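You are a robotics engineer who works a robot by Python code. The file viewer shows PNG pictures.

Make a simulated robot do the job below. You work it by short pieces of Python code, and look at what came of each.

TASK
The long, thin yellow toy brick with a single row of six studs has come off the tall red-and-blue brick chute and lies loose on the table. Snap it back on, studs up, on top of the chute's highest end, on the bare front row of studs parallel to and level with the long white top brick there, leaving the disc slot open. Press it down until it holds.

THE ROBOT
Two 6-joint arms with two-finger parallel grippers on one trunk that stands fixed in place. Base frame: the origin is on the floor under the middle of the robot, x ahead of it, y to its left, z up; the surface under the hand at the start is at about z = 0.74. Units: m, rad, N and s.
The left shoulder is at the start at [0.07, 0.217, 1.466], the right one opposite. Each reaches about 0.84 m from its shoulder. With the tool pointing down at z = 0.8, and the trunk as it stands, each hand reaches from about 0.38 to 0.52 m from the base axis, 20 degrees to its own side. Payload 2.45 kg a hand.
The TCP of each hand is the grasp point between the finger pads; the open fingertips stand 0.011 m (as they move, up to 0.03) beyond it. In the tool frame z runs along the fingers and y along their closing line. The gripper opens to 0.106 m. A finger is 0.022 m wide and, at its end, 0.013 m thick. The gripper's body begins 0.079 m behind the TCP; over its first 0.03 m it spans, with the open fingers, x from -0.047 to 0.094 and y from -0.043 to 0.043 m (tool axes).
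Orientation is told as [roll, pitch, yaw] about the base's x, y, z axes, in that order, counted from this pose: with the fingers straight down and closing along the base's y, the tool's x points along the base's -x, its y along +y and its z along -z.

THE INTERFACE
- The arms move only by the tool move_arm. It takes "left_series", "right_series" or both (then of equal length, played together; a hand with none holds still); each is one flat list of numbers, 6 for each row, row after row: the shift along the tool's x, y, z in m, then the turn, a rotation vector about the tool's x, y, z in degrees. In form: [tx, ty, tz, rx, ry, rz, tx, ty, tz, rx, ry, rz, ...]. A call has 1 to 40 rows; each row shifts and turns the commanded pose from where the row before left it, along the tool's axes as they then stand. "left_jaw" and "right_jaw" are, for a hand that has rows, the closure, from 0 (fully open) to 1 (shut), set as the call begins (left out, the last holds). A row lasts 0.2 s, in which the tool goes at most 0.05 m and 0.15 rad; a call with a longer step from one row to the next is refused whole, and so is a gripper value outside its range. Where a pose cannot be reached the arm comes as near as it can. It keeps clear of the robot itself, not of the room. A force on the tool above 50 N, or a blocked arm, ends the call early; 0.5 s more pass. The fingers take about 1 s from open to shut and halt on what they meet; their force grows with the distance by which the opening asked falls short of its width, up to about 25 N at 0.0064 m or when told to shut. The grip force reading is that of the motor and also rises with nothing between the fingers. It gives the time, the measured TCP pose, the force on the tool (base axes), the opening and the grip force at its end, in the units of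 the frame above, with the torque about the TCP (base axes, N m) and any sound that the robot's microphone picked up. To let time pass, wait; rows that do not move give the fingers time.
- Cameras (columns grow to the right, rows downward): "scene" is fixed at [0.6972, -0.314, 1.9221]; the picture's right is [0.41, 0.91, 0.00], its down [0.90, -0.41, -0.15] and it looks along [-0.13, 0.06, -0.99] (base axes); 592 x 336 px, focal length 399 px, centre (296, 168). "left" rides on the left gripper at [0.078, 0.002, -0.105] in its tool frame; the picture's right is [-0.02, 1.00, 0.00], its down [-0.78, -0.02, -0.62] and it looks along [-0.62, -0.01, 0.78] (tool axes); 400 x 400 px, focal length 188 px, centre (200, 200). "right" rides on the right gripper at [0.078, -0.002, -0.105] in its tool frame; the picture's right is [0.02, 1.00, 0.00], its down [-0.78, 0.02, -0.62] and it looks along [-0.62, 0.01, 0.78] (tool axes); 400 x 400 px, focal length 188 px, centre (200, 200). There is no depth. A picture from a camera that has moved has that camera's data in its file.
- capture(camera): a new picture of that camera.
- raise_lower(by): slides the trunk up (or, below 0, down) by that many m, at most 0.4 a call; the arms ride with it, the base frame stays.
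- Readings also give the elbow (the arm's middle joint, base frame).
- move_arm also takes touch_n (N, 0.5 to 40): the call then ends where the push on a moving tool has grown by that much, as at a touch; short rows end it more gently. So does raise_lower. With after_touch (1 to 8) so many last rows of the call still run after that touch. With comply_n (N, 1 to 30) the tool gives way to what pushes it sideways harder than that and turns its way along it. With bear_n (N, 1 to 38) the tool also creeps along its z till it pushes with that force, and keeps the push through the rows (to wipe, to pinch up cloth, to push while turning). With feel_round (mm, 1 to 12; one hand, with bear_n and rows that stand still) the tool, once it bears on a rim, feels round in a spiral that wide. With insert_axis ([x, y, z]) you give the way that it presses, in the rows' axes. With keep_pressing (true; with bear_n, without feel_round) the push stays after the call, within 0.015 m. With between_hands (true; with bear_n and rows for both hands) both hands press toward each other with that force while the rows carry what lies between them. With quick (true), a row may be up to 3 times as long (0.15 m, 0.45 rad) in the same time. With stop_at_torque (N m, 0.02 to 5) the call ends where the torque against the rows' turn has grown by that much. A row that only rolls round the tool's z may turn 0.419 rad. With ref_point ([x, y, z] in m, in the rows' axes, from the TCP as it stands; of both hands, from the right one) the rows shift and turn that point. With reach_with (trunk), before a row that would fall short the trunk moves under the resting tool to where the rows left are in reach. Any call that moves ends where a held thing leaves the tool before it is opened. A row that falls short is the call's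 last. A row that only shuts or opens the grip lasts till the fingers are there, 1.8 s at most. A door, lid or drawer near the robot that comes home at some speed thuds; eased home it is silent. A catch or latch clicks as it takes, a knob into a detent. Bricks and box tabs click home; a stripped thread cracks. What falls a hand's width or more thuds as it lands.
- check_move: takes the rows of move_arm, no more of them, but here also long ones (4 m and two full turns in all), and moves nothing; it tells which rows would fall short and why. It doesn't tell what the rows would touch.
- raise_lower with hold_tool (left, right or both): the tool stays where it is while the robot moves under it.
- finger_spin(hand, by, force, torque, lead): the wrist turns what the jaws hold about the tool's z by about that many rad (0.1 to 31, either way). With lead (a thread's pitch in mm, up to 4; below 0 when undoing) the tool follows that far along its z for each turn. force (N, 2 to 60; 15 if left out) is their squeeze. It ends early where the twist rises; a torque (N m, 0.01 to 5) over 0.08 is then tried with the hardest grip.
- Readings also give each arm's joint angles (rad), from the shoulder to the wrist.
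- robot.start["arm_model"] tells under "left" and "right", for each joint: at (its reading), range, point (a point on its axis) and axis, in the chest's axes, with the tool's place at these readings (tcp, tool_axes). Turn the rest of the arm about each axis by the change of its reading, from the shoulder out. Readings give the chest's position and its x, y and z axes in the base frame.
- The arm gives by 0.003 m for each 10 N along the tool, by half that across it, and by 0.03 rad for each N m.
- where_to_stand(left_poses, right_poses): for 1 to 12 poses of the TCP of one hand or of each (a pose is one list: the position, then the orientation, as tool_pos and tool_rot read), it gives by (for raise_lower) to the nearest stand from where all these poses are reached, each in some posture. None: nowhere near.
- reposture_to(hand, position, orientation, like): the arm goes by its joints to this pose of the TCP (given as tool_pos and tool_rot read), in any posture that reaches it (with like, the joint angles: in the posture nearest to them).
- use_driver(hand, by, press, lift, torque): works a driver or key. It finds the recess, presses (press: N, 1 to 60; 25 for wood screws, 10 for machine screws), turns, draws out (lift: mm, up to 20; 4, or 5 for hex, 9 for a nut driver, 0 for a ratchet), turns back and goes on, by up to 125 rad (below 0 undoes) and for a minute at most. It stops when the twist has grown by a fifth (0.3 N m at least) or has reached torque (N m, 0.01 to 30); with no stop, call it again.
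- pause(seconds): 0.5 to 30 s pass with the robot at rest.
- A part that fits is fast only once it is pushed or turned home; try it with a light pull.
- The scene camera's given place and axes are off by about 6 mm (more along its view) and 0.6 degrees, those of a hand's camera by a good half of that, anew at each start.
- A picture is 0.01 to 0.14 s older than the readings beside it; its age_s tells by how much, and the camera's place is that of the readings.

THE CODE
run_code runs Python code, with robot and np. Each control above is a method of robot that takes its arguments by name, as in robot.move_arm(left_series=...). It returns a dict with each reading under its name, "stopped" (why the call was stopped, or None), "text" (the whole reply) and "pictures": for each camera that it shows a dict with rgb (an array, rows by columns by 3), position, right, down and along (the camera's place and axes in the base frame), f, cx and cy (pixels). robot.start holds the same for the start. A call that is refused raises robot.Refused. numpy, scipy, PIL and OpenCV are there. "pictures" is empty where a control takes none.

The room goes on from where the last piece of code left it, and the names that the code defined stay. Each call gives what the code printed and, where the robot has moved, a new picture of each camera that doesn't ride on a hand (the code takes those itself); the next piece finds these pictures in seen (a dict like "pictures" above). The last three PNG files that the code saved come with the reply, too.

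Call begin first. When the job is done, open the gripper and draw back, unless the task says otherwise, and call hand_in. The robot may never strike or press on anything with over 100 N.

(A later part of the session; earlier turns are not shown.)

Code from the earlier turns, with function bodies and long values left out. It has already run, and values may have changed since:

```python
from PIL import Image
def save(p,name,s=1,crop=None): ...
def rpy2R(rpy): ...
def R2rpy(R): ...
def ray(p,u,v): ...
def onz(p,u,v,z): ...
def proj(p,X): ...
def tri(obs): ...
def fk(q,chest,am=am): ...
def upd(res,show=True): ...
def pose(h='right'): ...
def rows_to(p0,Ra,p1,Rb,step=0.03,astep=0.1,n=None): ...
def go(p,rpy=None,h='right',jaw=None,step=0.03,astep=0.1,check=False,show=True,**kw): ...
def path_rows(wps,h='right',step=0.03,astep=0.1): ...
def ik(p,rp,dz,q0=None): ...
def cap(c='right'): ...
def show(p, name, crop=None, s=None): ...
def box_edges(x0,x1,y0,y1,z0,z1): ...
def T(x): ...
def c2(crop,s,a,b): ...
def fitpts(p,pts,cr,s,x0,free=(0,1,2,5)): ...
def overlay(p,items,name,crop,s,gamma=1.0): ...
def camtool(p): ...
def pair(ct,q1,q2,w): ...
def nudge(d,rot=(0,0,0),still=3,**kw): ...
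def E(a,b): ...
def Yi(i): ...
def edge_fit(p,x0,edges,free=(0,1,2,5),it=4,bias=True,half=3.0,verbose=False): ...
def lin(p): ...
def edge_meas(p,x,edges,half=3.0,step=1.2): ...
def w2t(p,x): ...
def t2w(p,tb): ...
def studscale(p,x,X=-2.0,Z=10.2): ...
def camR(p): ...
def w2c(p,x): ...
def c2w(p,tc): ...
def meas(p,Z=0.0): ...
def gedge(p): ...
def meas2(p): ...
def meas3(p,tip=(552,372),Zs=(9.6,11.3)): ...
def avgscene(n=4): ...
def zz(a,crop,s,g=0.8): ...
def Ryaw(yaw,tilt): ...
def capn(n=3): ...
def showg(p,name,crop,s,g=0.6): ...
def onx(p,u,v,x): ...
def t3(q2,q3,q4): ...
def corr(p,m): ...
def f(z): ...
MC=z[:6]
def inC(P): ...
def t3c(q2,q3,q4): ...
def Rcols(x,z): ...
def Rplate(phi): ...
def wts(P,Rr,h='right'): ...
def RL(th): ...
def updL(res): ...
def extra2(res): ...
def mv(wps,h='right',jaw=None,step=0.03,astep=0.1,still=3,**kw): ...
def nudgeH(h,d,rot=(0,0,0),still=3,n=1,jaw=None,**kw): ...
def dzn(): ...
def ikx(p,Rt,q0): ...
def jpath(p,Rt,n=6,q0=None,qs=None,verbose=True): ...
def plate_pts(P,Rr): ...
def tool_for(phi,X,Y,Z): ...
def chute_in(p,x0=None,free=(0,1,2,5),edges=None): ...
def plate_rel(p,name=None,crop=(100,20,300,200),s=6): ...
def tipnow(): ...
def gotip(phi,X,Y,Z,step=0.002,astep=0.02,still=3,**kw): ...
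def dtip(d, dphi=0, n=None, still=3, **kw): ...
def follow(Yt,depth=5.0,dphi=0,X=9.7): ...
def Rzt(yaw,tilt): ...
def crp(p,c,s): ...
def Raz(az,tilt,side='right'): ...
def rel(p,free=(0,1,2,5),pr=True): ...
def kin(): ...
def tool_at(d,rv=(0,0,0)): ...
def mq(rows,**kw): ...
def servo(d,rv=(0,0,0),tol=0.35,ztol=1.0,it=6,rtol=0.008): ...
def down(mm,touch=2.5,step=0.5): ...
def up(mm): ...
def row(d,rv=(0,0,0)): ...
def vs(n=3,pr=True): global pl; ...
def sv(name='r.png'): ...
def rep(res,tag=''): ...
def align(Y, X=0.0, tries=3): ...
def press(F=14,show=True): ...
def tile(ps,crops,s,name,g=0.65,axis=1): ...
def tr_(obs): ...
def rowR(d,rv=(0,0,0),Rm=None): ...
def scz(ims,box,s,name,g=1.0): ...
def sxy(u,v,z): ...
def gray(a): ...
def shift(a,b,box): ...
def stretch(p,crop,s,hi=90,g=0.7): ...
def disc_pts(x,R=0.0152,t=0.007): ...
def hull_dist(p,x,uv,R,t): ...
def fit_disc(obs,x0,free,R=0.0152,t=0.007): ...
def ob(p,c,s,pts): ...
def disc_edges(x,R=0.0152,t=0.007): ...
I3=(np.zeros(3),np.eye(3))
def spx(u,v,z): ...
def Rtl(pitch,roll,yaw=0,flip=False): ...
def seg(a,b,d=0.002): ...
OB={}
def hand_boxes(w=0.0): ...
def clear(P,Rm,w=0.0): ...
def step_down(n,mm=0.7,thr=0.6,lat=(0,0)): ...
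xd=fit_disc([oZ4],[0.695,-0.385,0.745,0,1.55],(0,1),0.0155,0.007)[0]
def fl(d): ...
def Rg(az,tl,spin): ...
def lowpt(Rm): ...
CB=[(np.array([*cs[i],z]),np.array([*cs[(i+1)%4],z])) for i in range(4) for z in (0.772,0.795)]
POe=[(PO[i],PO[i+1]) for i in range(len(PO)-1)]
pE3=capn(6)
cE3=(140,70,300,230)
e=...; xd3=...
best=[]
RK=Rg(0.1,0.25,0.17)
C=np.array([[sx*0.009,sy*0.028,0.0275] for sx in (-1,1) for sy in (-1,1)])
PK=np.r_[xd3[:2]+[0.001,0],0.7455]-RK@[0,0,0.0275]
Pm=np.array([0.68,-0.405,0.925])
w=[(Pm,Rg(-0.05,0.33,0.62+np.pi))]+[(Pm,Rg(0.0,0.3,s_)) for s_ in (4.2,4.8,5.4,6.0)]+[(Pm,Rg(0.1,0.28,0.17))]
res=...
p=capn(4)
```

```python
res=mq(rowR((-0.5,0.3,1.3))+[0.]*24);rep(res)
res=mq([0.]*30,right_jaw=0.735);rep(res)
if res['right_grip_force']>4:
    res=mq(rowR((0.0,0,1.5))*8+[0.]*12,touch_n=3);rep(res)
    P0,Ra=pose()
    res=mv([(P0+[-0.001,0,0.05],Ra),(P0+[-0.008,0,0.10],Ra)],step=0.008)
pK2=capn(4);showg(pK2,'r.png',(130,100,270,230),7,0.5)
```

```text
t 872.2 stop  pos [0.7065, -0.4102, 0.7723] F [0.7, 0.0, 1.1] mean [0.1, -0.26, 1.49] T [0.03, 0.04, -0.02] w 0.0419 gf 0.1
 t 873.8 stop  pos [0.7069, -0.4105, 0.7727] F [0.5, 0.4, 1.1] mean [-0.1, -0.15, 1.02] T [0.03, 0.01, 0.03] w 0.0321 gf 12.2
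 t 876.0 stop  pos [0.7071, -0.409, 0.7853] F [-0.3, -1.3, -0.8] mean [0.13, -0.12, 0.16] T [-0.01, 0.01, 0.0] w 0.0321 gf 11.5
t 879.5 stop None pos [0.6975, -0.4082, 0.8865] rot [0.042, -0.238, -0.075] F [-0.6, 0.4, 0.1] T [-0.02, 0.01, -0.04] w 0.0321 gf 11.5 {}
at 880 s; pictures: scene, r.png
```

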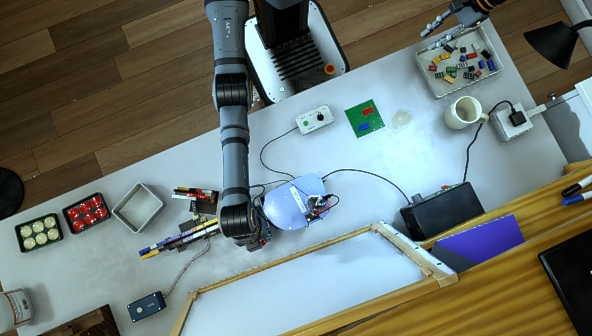

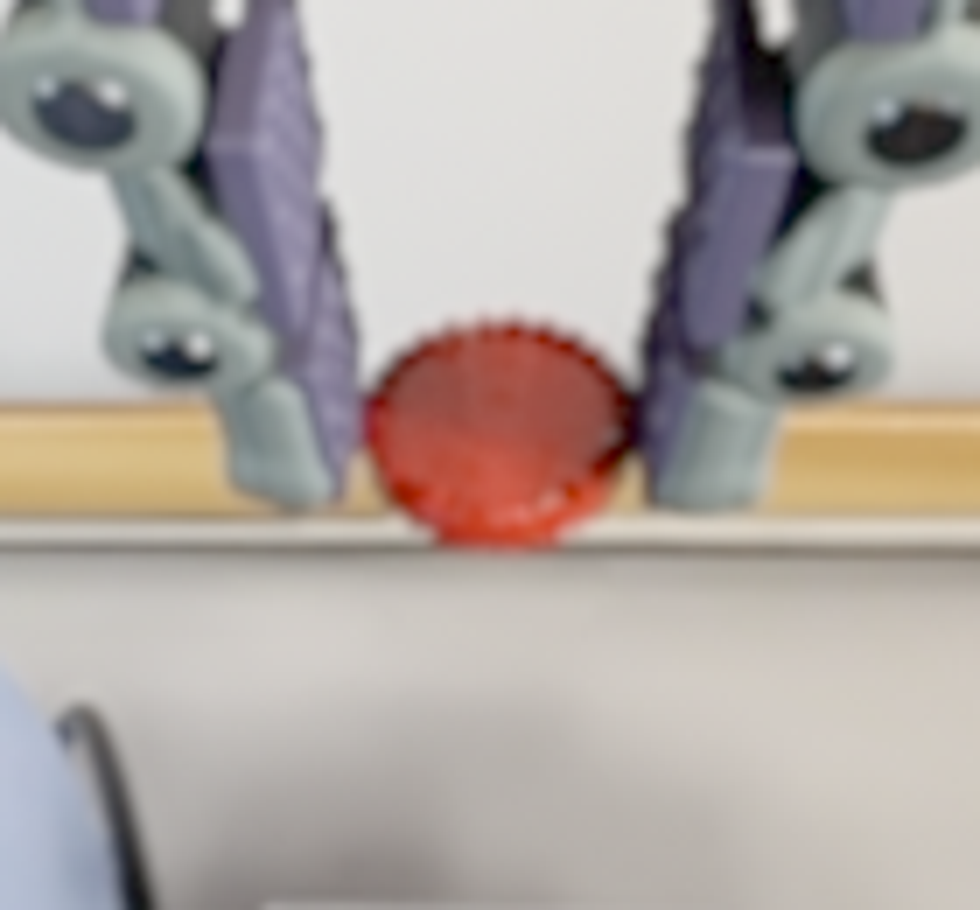

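```python
DT=RK.T@np.array([0.0045,0.001,-0.0277]);DN=RK.T@np.array([0,0,1.]);print(DT,DN)
zt=np.array([0.10,0.10,-1.0]);zt/=np.linalg.norm(zt);xt=np.array([-0.03,-1,0.]);xt-=zt*(xt@zt);xt/=np.linalg.norm(xt);RQ=np.c_[xt,np.cross(zt,xt),zt]
C=np.array([[sx*0.009,sy*0.028,0.0285] for sx in (-1,1) for sy in (-1,1)])
PQ=np.array([0.646,-0.390,0.80])-RQ@DT;PQ[2]=0.7955-(C@RQ.T)[:,2].min();print(PQ,RQ@DN,(PQ+RQ@DT))
OBall=dict(OB);
for d_ in ([0,0,0],[0,-0.012,0.02],[0,-0.012,0.08]):
    print(fl(clear(PQ+d_,RQ,0.036)),[ik(PQ+d_,RQ,dz,[1.2,0.3,0,0.7,0.2,-1.7,-1.8])[:2] for dz in (-0.38,-0.33)])
res=mv([(np.array([0.67,-0.408,0.915]),RK)],step=0.01)
res=upd(robot.raise_lower(by=0.08,hold_tool='right'));print(dzn())
res=mv([(np.array([0.655,-0.405,0.915]),Rg(0.3,0.2,-0.5)),(PQ+[0,-0.012,0.08],RQ)],astep=0.1,step=0.01)
pQ2=capn(5);showg(pQ2,'r.png',(110,70,290,250),6,0.5)
```

```text
[0.0025 0.0001 0.028 ] [-0.2438  0.0419 -0.9689]
[ 0.6434 -0.3903  0.8273] [-0.1327  0.1478  0.9801] [ 0.646  -0.39    0.7994]
{'plate': 3.2, 'case': 2.4, 'tower': 1.3, 'board': 101.3, 'black': 15.6} [(array([ 1.01,  0.38,  0.  ,  0.87,  0.33, -1.83, -1.76]), 0.0), (array([ 0.96,  0.37,  0.  ,  0.81,  0.34, -1.72, -1.78]), 0.0)]
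{'plate': 15.3, 'case': 22.1, 'tower': 21.2, 'board': 106.6, 'black': 32.0} [(array([ 1.06,  0.4 ,  0.  ,  0.84,  0.33, -1.85, -1.78]), 0.0), (array([ 0.99,  0.39,  0.  ,  0.79,  0.34, -1.75, -1.8 ]), 0.0)]
{'plate': 57.6, 'case': 79.3, 'tower': 62.0, 'board': 125.3, 'black': 81.1} [(array([ 1.17,  0.4 ,  0.  ,  0.83,  0.3 , -1.96, -1.78]), 0.0), (array([ 1.08,  0.4 ,  0.  ,  0.84,  0.33, -1.87, -1.78]), 0.0)]
t 881.0 stop None pos [0.6702, -0.4089, 0.9139] rot [0.042, -0.244, -0.076] F [0.1, 0.8, -0.1] T [-0.02, -0.01, -0.01] w 0.0321 gf 11.7 {}
t 882.9 stop None pos [0.6704, -0.4092, 0.9137] rot [0.042, -0.244, -0.076] F [-0.2, -0.3, -0.2] T [-0.01, 0.02, 0.0] w 0.0321 gf 11.5 {}
-0.3687
t 887.0 stop None pos [0.6432, -0.4024, 0.9069] rot [-0.101, -0.105, 1.548] F [-0.2, 0.1, 0.2] T [0.04, 0.02, 0.01] w 0.0321 gf 11.6 {}
at 887 s; pictures: scene, r.png
```

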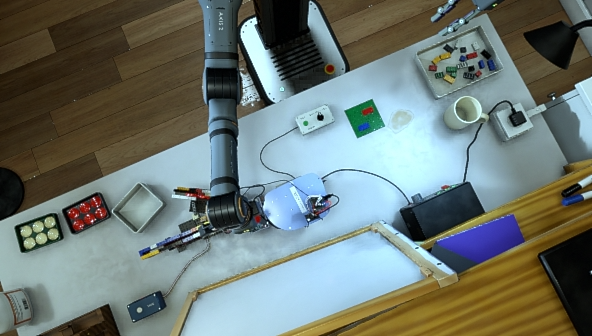

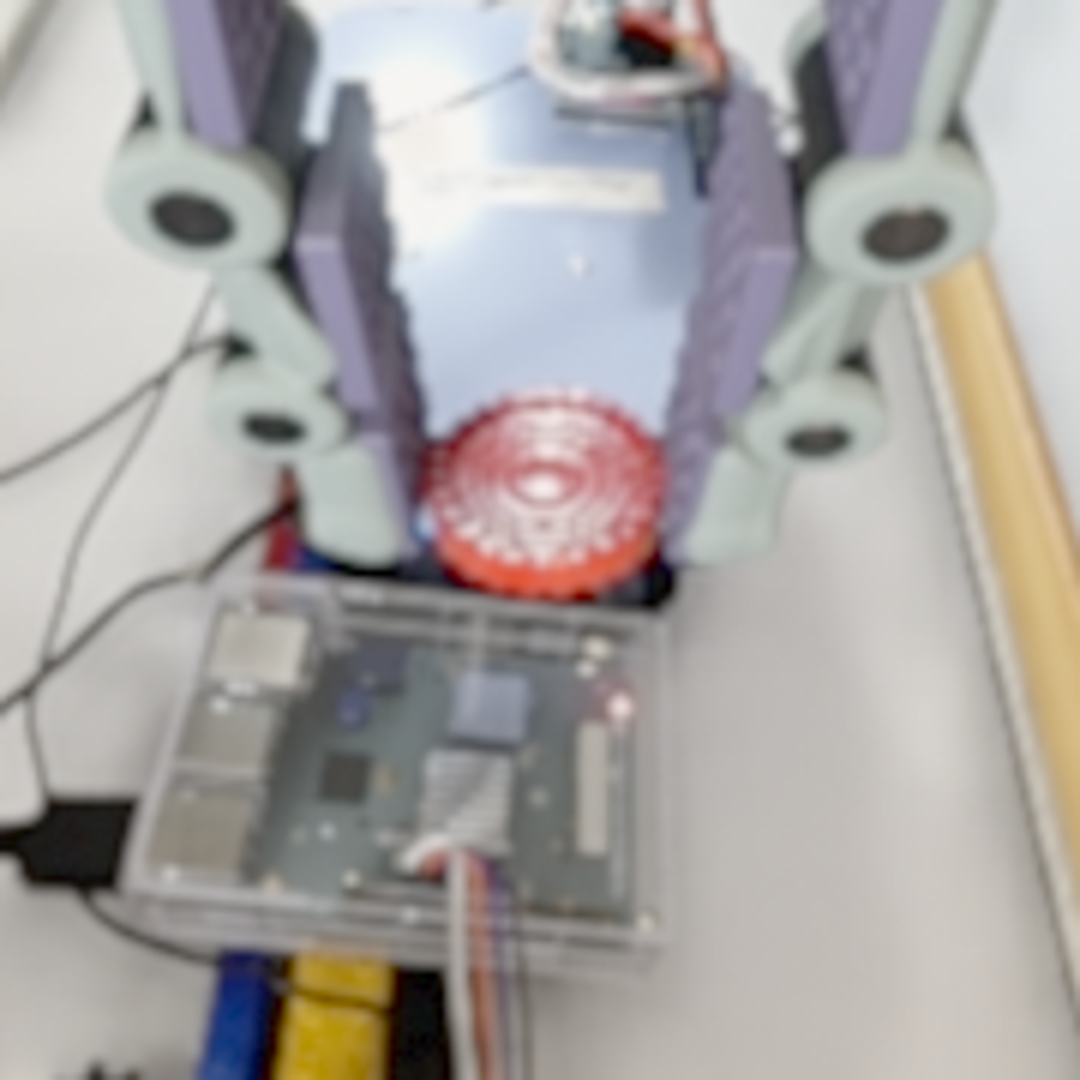

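```python
zt=np.array([0.09,0.03,-1.0]);zt/=np.linalg.norm(zt);xt=np.array([-0.03,-1,0.]);xt-=zt*(xt@zt);xt/=np.linalg.norm(xt);RQ=np.c_[xt,np.cross(zt,xt),zt]
n_=RQ@DN;drop=0.0035*n_[2]+0.016*np.hypot(n_[0],n_[1]);print(n_,drop)
PQ=np.array([0.646,-0.392,0.7955+drop])-RQ@DT;print(PQ,fl(clear(PQ,RQ,0.036)),PQ+RQ@[0.078,0,-0.105])
res=mv([(PQ+[0,-0.010,0.07],RQ),(PQ+[0,-0.008,0.025],RQ),(PQ+[0,0,0.010],RQ)],step=0.003,touch_n=2.2,still=5);rep(res)
p=capn(4)
overlay(corr(p,MC),[(I3,CB,(255,255,0)),(I3,POe,(255,0,0))],'r.png',(130,100,270,240),7,0.5)
```

```text
[-0.1219  0.2159  0.9688] 0.007357983689315195
[ 0.6437 -0.3904  0.8308] {'plate': 3.9, 'case': 6.1, 'tower': 11.9, 'board': 102.4, 'black': 17.4} [ 0.6322 -0.4714  0.9328]
t 893.1 stop None pos [0.6432, -0.3904, 0.8405] rot [-0.089, -0.034, 1.549] F [-0.1, 0.2, -0.3] T [-0.01, 0.01, -0.02] w 0.0321 gf 11.6 {}
 t 893.1 stop  pos [0.6432, -0.3904, 0.8405] F [-0.1, 0.2, -0.3] mean [0.18, 0.03, 0.21] T [-0.01, 0.01, -0.02] w 0.0321 gf 11.6
at 893 s; pictures: scene, r.png
```

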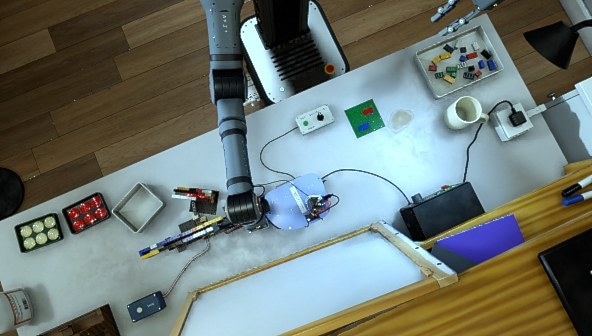

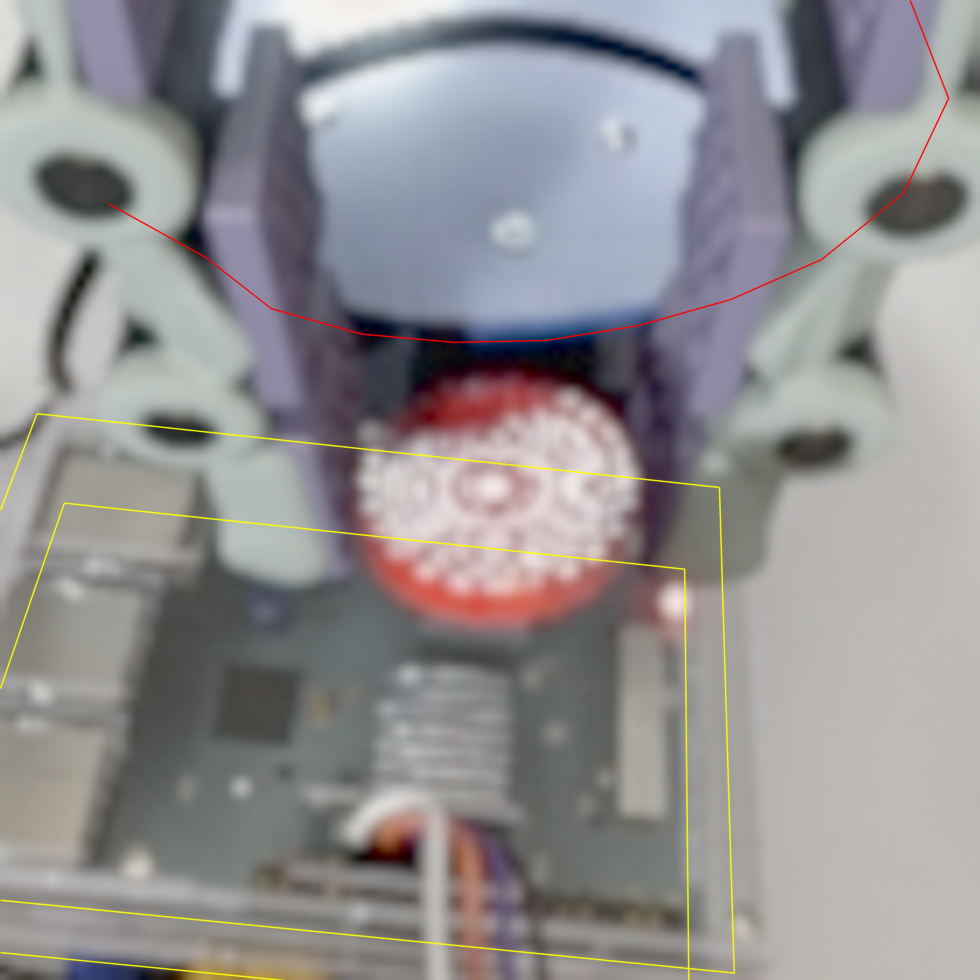

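```python
res=mq(rowR((0.05,0,-1.0))*6+[0.]*30,touch_n=2.0);rep(res)
F0=res['right_mean force'][2]
for i in range(8):
    res=mq(rowR((0,0,-0.7))+[0.]*30);Fm=res['right_mean force'];print('  ',res['right_tool_pos'],Fm)
    if Fm[2]>max(F0,0)+0.55: break
p=capn(3);showg(p,'r.png',(130,100,270,240),7,0.5)
```

```text
t 895.5 stop  pos [0.6431, -0.3902, 0.8371] F [0.2, 0.4, 0.0] mean [-0.16, -0.12, 0.17] T [0.01, 0.03, -0.01] w 0.0321 gf 12.1
   [0.6433, -0.3899, 0.837] [-0.29, -1.01, 2.33]
at 897 s; pictures: scene, r.png
```

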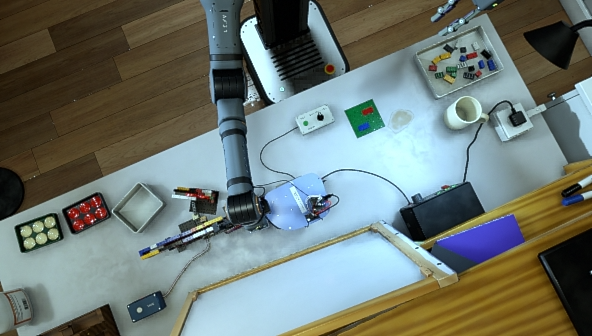

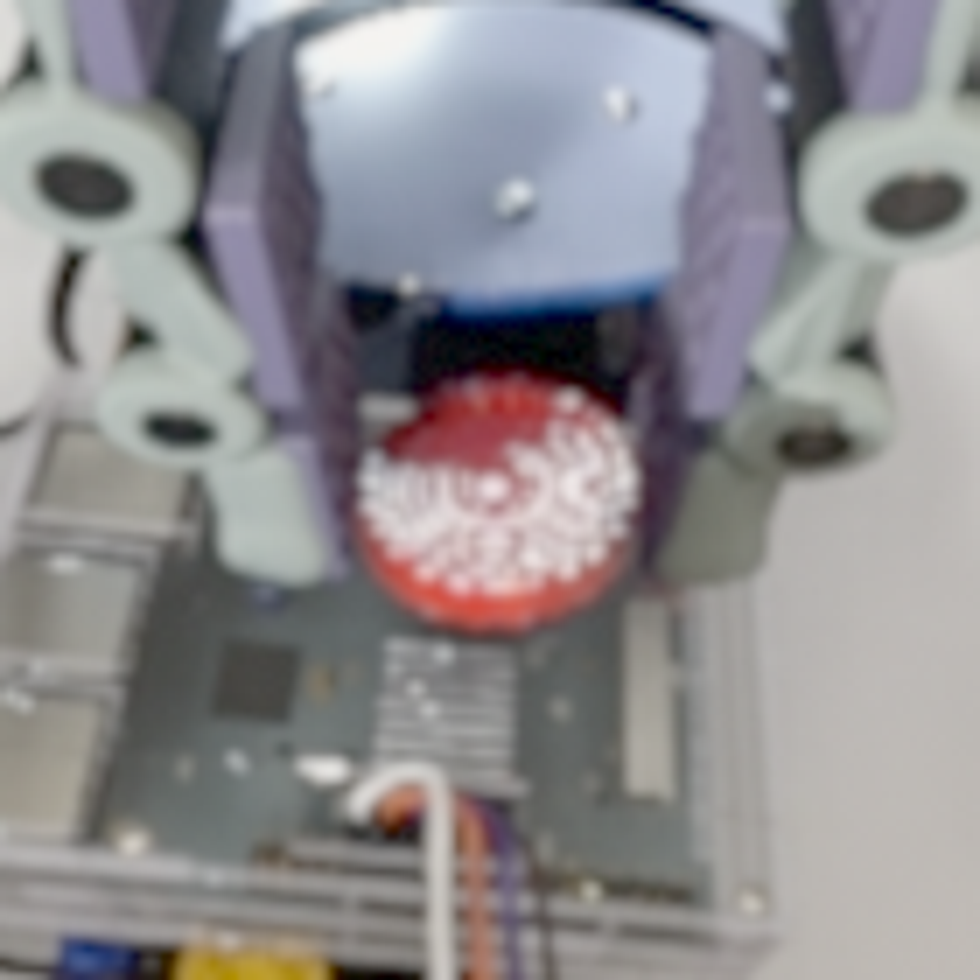

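```python
res=mq(rowR((0,-0.3,0.8))+[0.]*24);rep(res)
res=mq([0.]*30,right_jaw=0.635);rep(res)
p=capn(3);showg(p,'r0.png',(130,100,270,240),7,0.5)
res=mq(rowR((-0.1,-0.5,2))*12+[0.]*18,touch_n=2.5);rep(res)
pQ3=capn(5);showg(pQ3,'r.png',(130,90,270,230),7,0.5)
```

```text
t 897.9 stop  pos [0.6427, -0.3899, 0.837] F [0.2, -0.8, 1.5] mean [0.2, -0.08, 1.2] T [-0.05, 0.04, 0.01] w 0.0321 gf 11.6
 t 899.5 stop  pos [0.643, -0.3901, 0.8368] F [-0.4, -0.4, -0.6] mean [0.09, 0.06, 0.18] T [-0.01, 0.0, 0.02] w 0.0393 gf 0.1
 t 902.7 stop  pos [0.6424, -0.3957, 0.8601] F [-0.3, 0.1, 0.0] mean [-0.36, 0.19, 0.07] T [0.03, 0.01, 0.01] w 0.0393 gf 0.0
at 903 s; pictures: scene, r0.png, r.png
```

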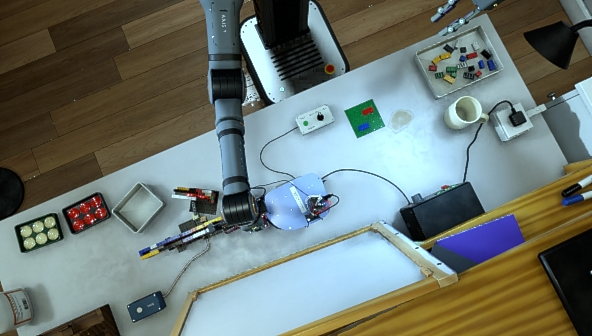

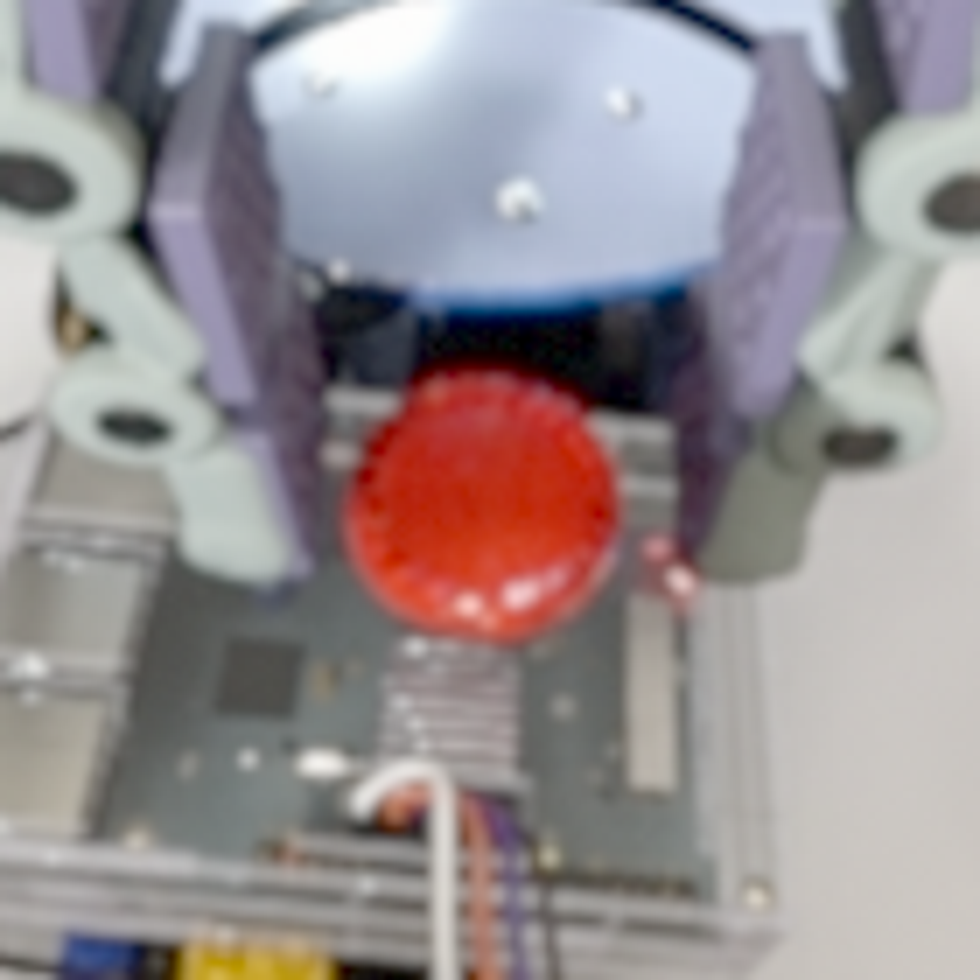

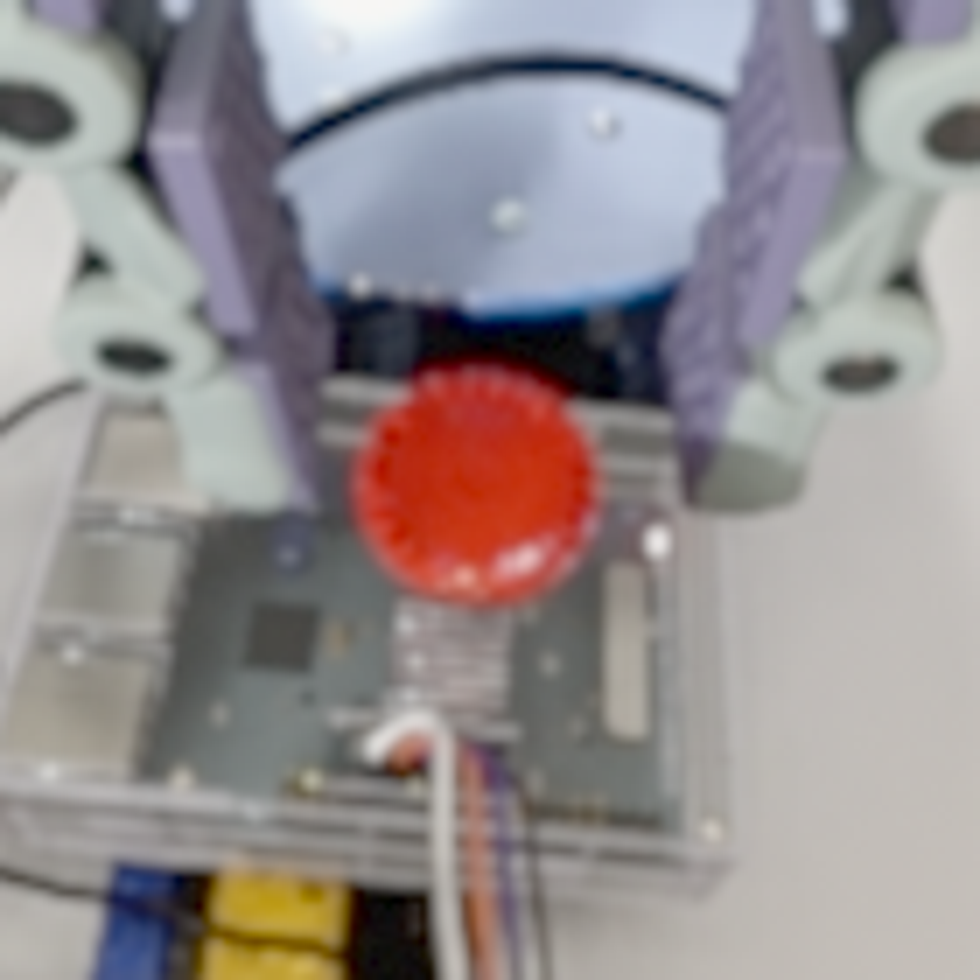

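```python
cQ3=(130,90,270,230)
xd4,e=fit_disc([ob(pQ3,cQ3,7,[(352,490),(375,418),(440,370),(500,365),(570,407),(601,480),(575,570),(490,607),(400,580)])],[0.644,-0.391,0.8045,0,1.57],(0,1),0.016,0.007);print(xd4,e)
pc3=corr(pQ3,MC)
print('case left edge',[np.round(onz(pc3,*c2(cQ3,7,a,b),0.801),4) for a,b in ((330,378),(660,410))],'ribbon',[np.round(onz(pc3,*c2(cQ3,7,a,b),z),4) for a,b,z in ((370,750,0.80),(425,715,0.812),(520,780,0.812))],'plate',np.round(onz(pc3,*c2(cQ3,7,480,305),0.8207),4))
tipP=np.array([xd4[0],xd4[1]-0.0106-0.011-0.003,0.801+0.0025+0.004]);PU=tipP-RQ@[0,0,0.029];print(PU,fl(clear(PU,RQ,0.024)))
res=mv([(PU+[0,0,0.02],RQ),(PU,RQ)],step=0.003,jaw=0.775,touch_n=2.0,still=5);rep(res)
p=capn(3);showg(p,'r.png',(130,100,270,240),7,0.5)
```

```text
[ 0.6438 -0.3887  0.8045  0.      1.57  ] 0.41567244533833025
case left edge [array([ 0.6228, -0.3713,  0.801 ]), array([ 0.6703, -0.3739,  0.801 ])] ribbon [array([ 0.6317, -0.4224,  0.8   ]), array([ 0.6376, -0.4222,  0.812 ]), array([ 0.6482, -0.4289,  0.812 ])] plate [ 0.6426 -0.3714  0.8207]
[ 0.6412 -0.4141  0.8364] {'plate': 27.6, 'case': 9.8, 'tower': 17.6, 'board': 110.1, 'black': 42.2}
t 906.7 stop None pos [0.641, -0.4172, 0.8361] rot [-0.09, -0.033, 1.539] F [-0.2, -0.6, 0.1] T [0.0, 0.03, -0.02] w 0.024 gf 0.0 {}
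 t 906.7 stop  pos [0.641, -0.4172, 0.8361] F [-0.2, -0.6, 0.1] mean [0.23, -0.05, 0.12] T [0.0, 0.03, -0.02] w 0.024 gf 0.0
at 907 s; pictures: scene, r.png
```

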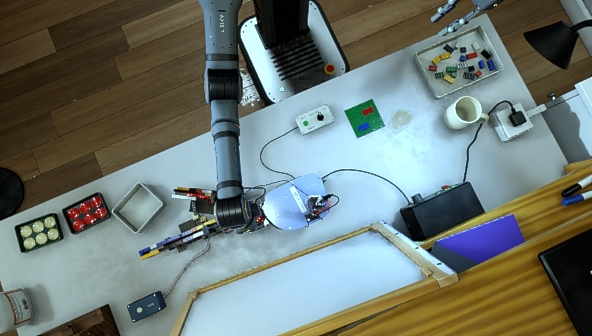

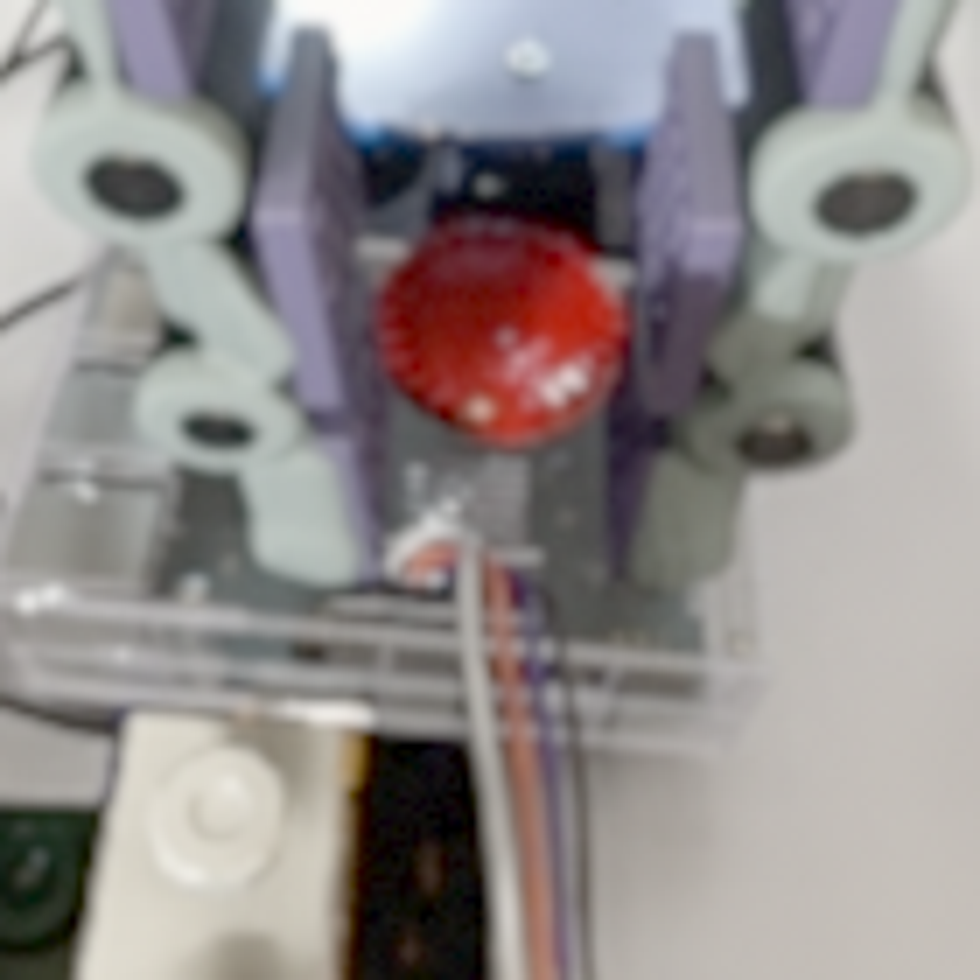

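```python
res=mq(rowR((0.1,1.0,-0.6))*4+[0.]*24,touch_n=2.0);rep(res)
ims=[]
for i in range(3):
    res=mq(rowR((0.03,1.0,0))*6+[0.]*24,touch_n=2.0);rep(res)
    p=capn(2);showg(p,'/tmp/t.png',(150,130,250,240),5,0.5);ims.append(np.array(Image.open('/tmp/t.png')))
    if res['stopped'] or np.linalg.norm(res['right_mean force'])>1.0: break
Image.fromarray(np.concatenate(ims,1)).save('r.png')
```

```text
t 908.5 stop  pos [0.6415, -0.4105, 0.8331] F [-0.1, 0.6, 0.0] mean [0.13, 0.27, 0.15] T [0.04, 0.03, 0.03] w 0.024 gf 0.1
 t 910.7 stop  pos [0.6401, -0.4039, 0.833] F [-0.5, 0.4, 0.8] mean [-0.14, 0.02, 0.24] T [-0.04, 0.01, 0.01] w 0.024 gf 0.0
 t 912.9 stop  pos [0.642, -0.3989, 0.8345] F [-0.3, -0.2, -0.1] mean [-0.15, 0.04, 0.22] T [0.0, 0.02, 0.02] w 0.024 gf 0.0
 t 914.7 stop stopped in row 7 (right hand): the force on the tool changed by as muc pos [0.6406, -0.395, 0.8337] F [-0.2, 0.2, 0.5] mean None T [0.02, -0.03, -0.03] w 0.024 gf 0.1
at 915 s; pictures: scene, t.png, r.png
```

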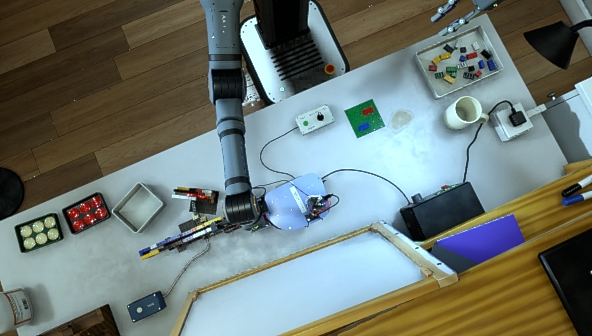

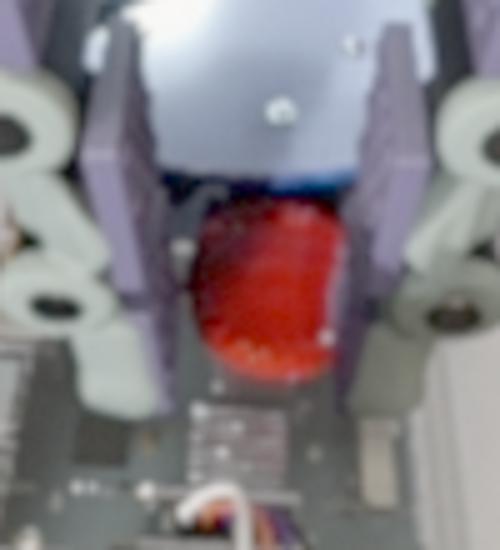

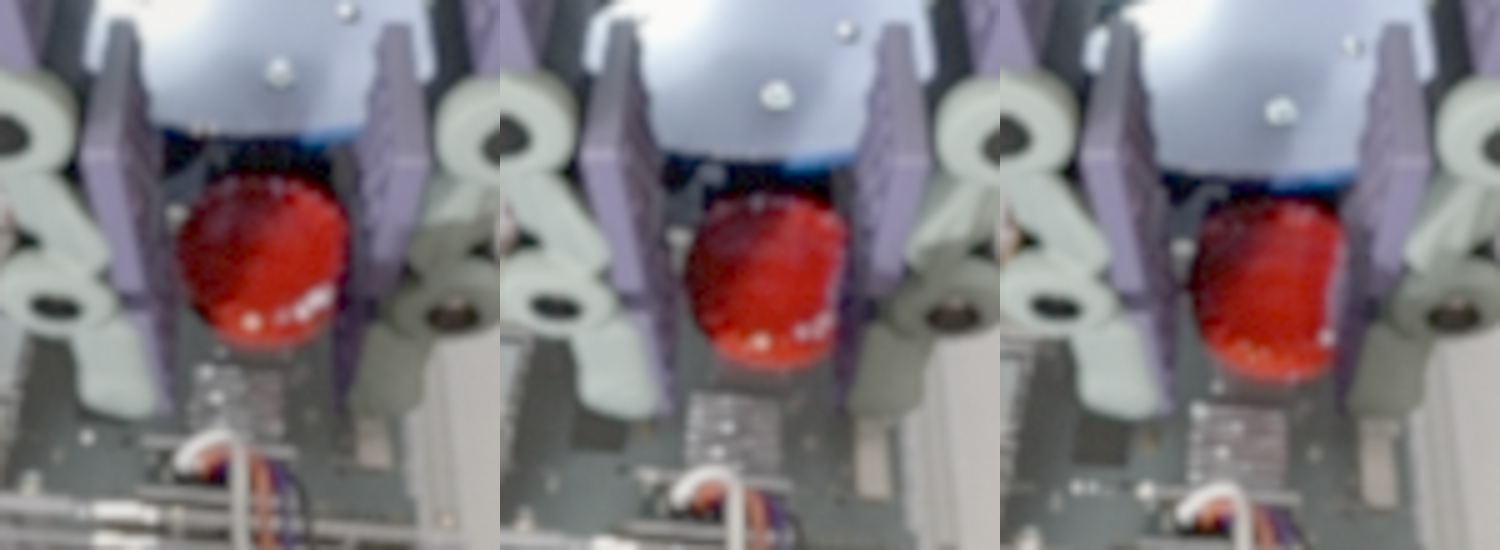

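```python
res=mq(rowR((0.25,-1.2,0.0))*13+[0.]*24,right_jaw=0.81);rep(res)
F0=max(0,res['right_mean force'][2])
for i in range(9):
    res=mq(rowR((0,0,-0.7))+[0.]*30);Fm=res['right_mean force'];print('  ',res['right_tool_pos'],Fm)
    if Fm[2]>F0+0.6: break
p=capn(3);showg(p,'r.png',(140,110,260,240),7,0.5)
```

```text
t 918.2 stop  pos [0.6459, -0.4113, 0.8331] F [0.1, 1.0, -0.3] mean [-0.18, 0.37, 0.63] T [0.03, 0.02, -0.01] w 0.0199 gf 0.6
   [0.6462, -0.4109, 0.8328] [-0.28, -0.36, 1.85]
at 920 s; pictures: scene, r.png
```

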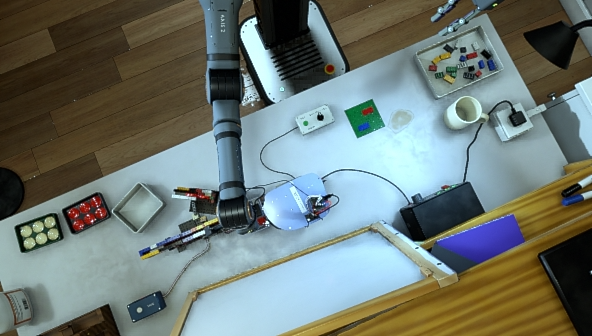

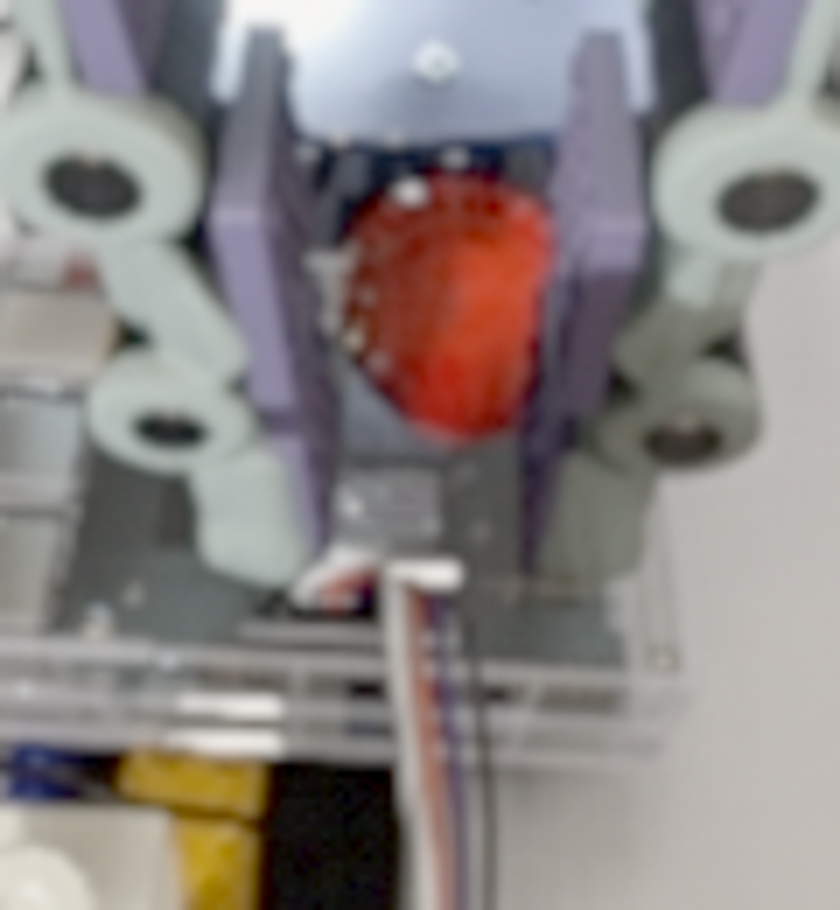

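```python
res=mq(rowR((0,0,1.0))*5+[0.]*24);rep(res)
p=capn(3);showg(p,'r0.png',(140,110,260,240),7,0.5)
res=mq(rowR((0,0.3,2.0))*10+[0.]*24,right_jaw=0.6);rep(res)
pQ4=capn(5);showg(pQ4,'r.png',(130,90,270,230),7,0.5)
```

```text
t 921.4 stop  pos [0.6442, -0.4117, 0.8374] F [-0.1, 0.0, -0.3] mean [0.11, -0.23, 0.23] T [-0.02, 0.01, 0.0] w 0.0199 gf 0.1
 t 924.3 stop  pos [0.6449, -0.4092, 0.8581] F [0.2, -0.6, 0.3] mean [0.16, -0.05, 0.17] T [0.01, 0.0, 0.03] w 0.0419 gf 0.1
at 924 s; pictures: scene, r0.png, r.png
```

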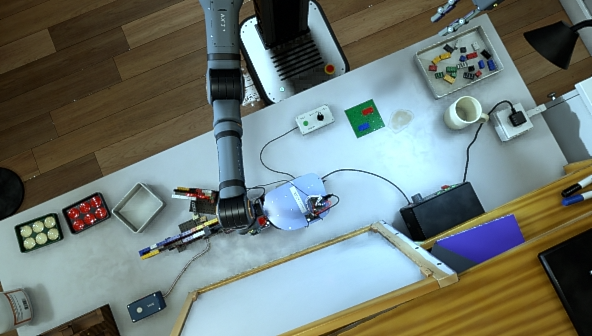

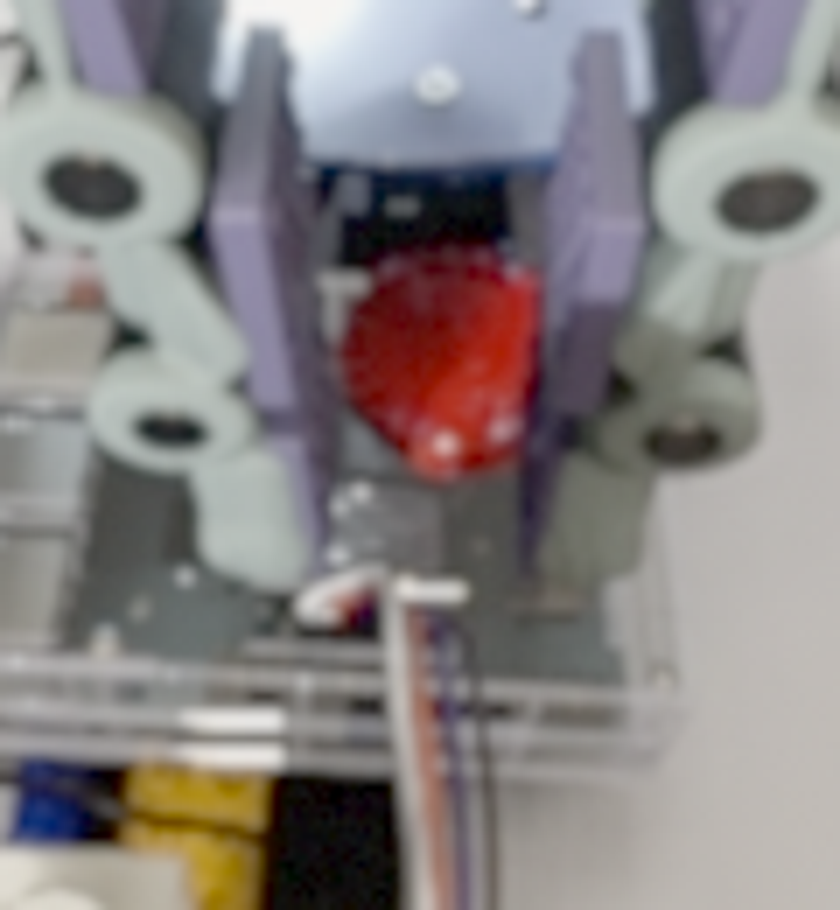

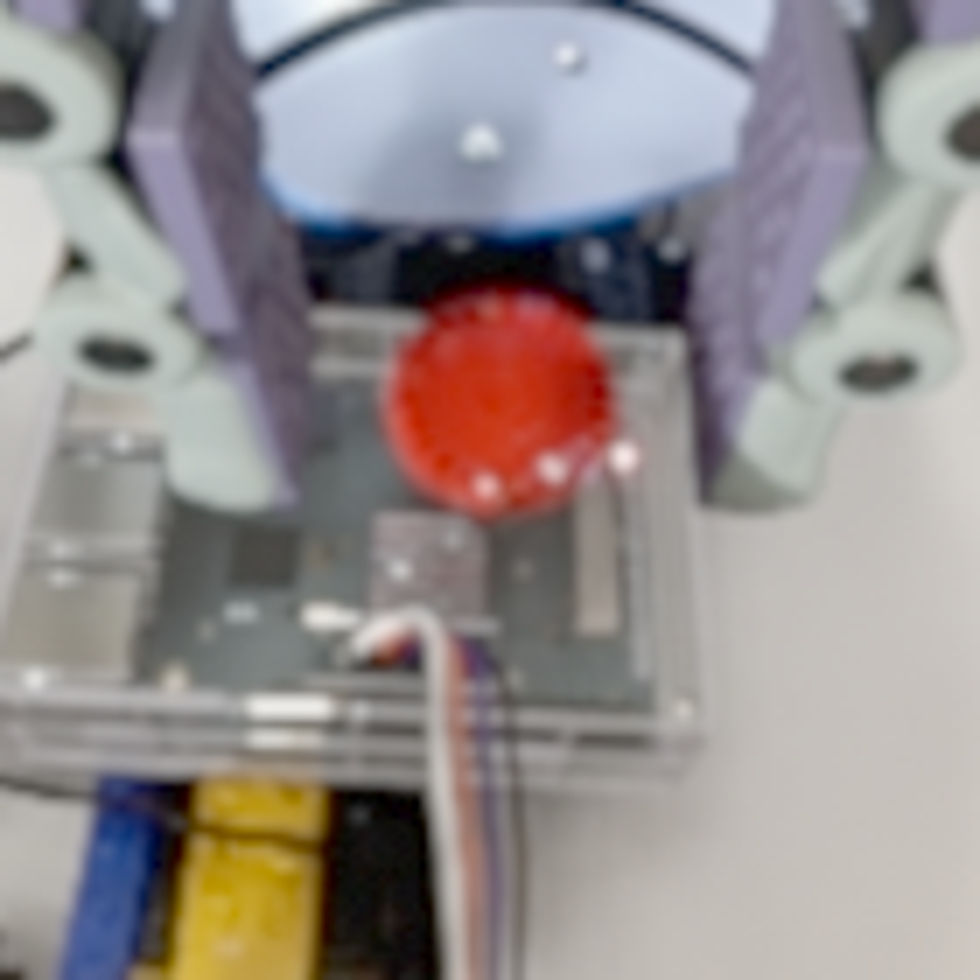

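```python
xd5,e=fit_disc([ob(pQ4,cQ3,7,[(385,405),(405,340),(460,291),(520,285),(585,322),(613,395),(590,478),(500,519),(425,488)])],[0.65,-0.389,0.8035,0,1.57],(0,1),0.016,0.006);print(xd5,e)
zt=np.array([0.07,0.03,-1.0]);zt/=np.linalg.norm(zt);xt=np.array([-0.03,-1,0.]);xt-=zt*(xt@zt);xt/=np.linalg.norm(xt);RQ=np.c_[xt,np.cross(zt,xt),zt]
tipP=np.array([xd5[0]+0.004,xd5[1]-0.004,0.807+0.005]);PU=tipP-RQ@[0,0,0.030];print(PU,fl(clear(PU,RQ,0.0)),ik(PU,RQ,dzn(),[1.2,0.3,0,0.7,0.2,-1.7,-1.8]))
res=mq([0.]*24,right_jaw=1.0)
res=mv([(PU+[0,0,0.01],RQ),(PU,RQ)],step=0.003,touch_n=2.0,still=5);rep(res)
F0=max(0,res['right_mean force'][2])
for i in range(14):
    res=mq(rowR((0,0,-0.7))+[0.]*30);Fm=res['right_mean force'];print('  ',res['right_tool_pos'],Fm)
    if Fm[2]>F0+0.6: break
p=capn(3);showg(p,'r.png',(140,110,260,240),7,0.5)
```

```text
[ 0.6505 -0.3875  0.8035  0.      1.57  ] 0.704401408511344
[ 0.6524 -0.3924  0.8419] {'plate': 6.0, 'case': 16.3, 'tower': 23.0, 'board': 114.1, 'black': 23.0} (array([ 1.09,  0.34,  0.  ,  0.76,  0.21, -1.81, -1.78]), 0.0, array([ 0.33, -0.32,  0.99]))
t 929.3 stop None pos [0.6526, -0.3925, 0.8413] rot [-0.074, -0.036, 1.539] F [0.7, 0.3, 0.4] T [0.01, -0.02, -0.01] w 0.0002 gf 20.2 {}
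 t 929.3 stop  pos [0.6526, -0.3925, 0.8413] F [0.7, 0.3, 0.4] mean [-0.08, 0.07, -0.25] T [0.01, -0.02, -0.01] w 0.0002 gf 20.2
   [0.6522, -0.3922, 0.8409] [0.02, -0.03, -0.11]
   [0.6513, -0.3933, 0.8406] [-0.03, 0.19, 0.1]
   [0.6519, -0.3936, 0.8399] [0.17, -0.01, 0.08]
   [0.6503, -0.3926, 0.8388] [0.11, -0.28, -0.13]
   [0.6503, -0.3926, 0.8388] [-0.05, 0.14, 0.16]
   [0.6513, -0.3919, 0.8377] [0.1, 0.27, -0.1]
   [0.6517, -0.3923, 0.8359] [0.11, 0.28, -0.15]
   [0.6517, -0.3916, 0.8351] [0.12, -0.02, -0.41]
   [0.6516, -0.3916, 0.8351] [0.08, 0.22, 0.6]
   [0.6518, -0.3935, 0.834] [0.04, 0.37, 1.78]
at 943 s; pictures: scene, r.png
```

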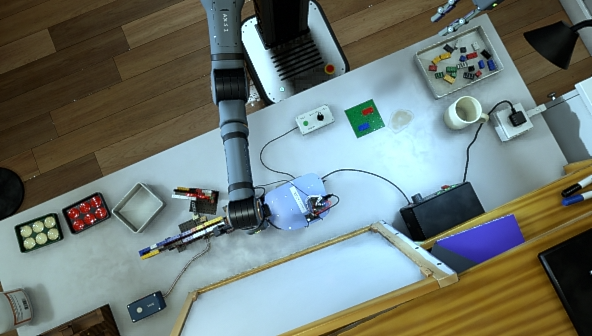

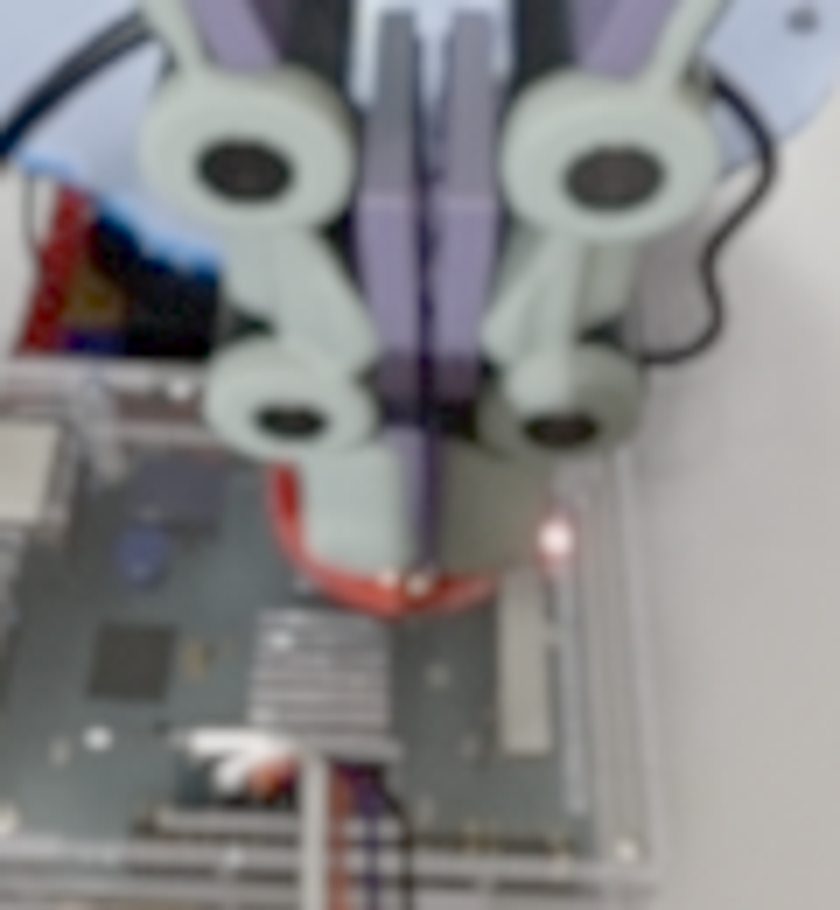

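```python
res=mq(rowR((-0.5,1.0,0.03))*6+[0.]*24,touch_n=2.5);rep(res)
res=mq(rowR((0,0,1.5))*3+rowR((0,-2.2,0))*10+[0.]*24,touch_n=2.5);rep(res)
pQ5=capn(4);showg(pQ5,'r.png',(140,110,260,240),7,0.5)
```

```text
t 944.1 stop stopped in row 5 (right hand): the force on the tool changed by as muc pos [0.6494, -0.3901, 0.8342] F [-1.7, 0.3, 2.9] mean None T [0.01, 0.05, 0.01] w 0.0002 gf 20.8
 t 947.6 stop  pos [0.6498, -0.4121, 0.8385] F [0.4, 0.6, -0.2] mean [0.08, 0.27, 0.18] T [0.01, 0.02, 0.02] w 0.0002 gf 20.6
at 948 s; pictures: scene, r.png
```

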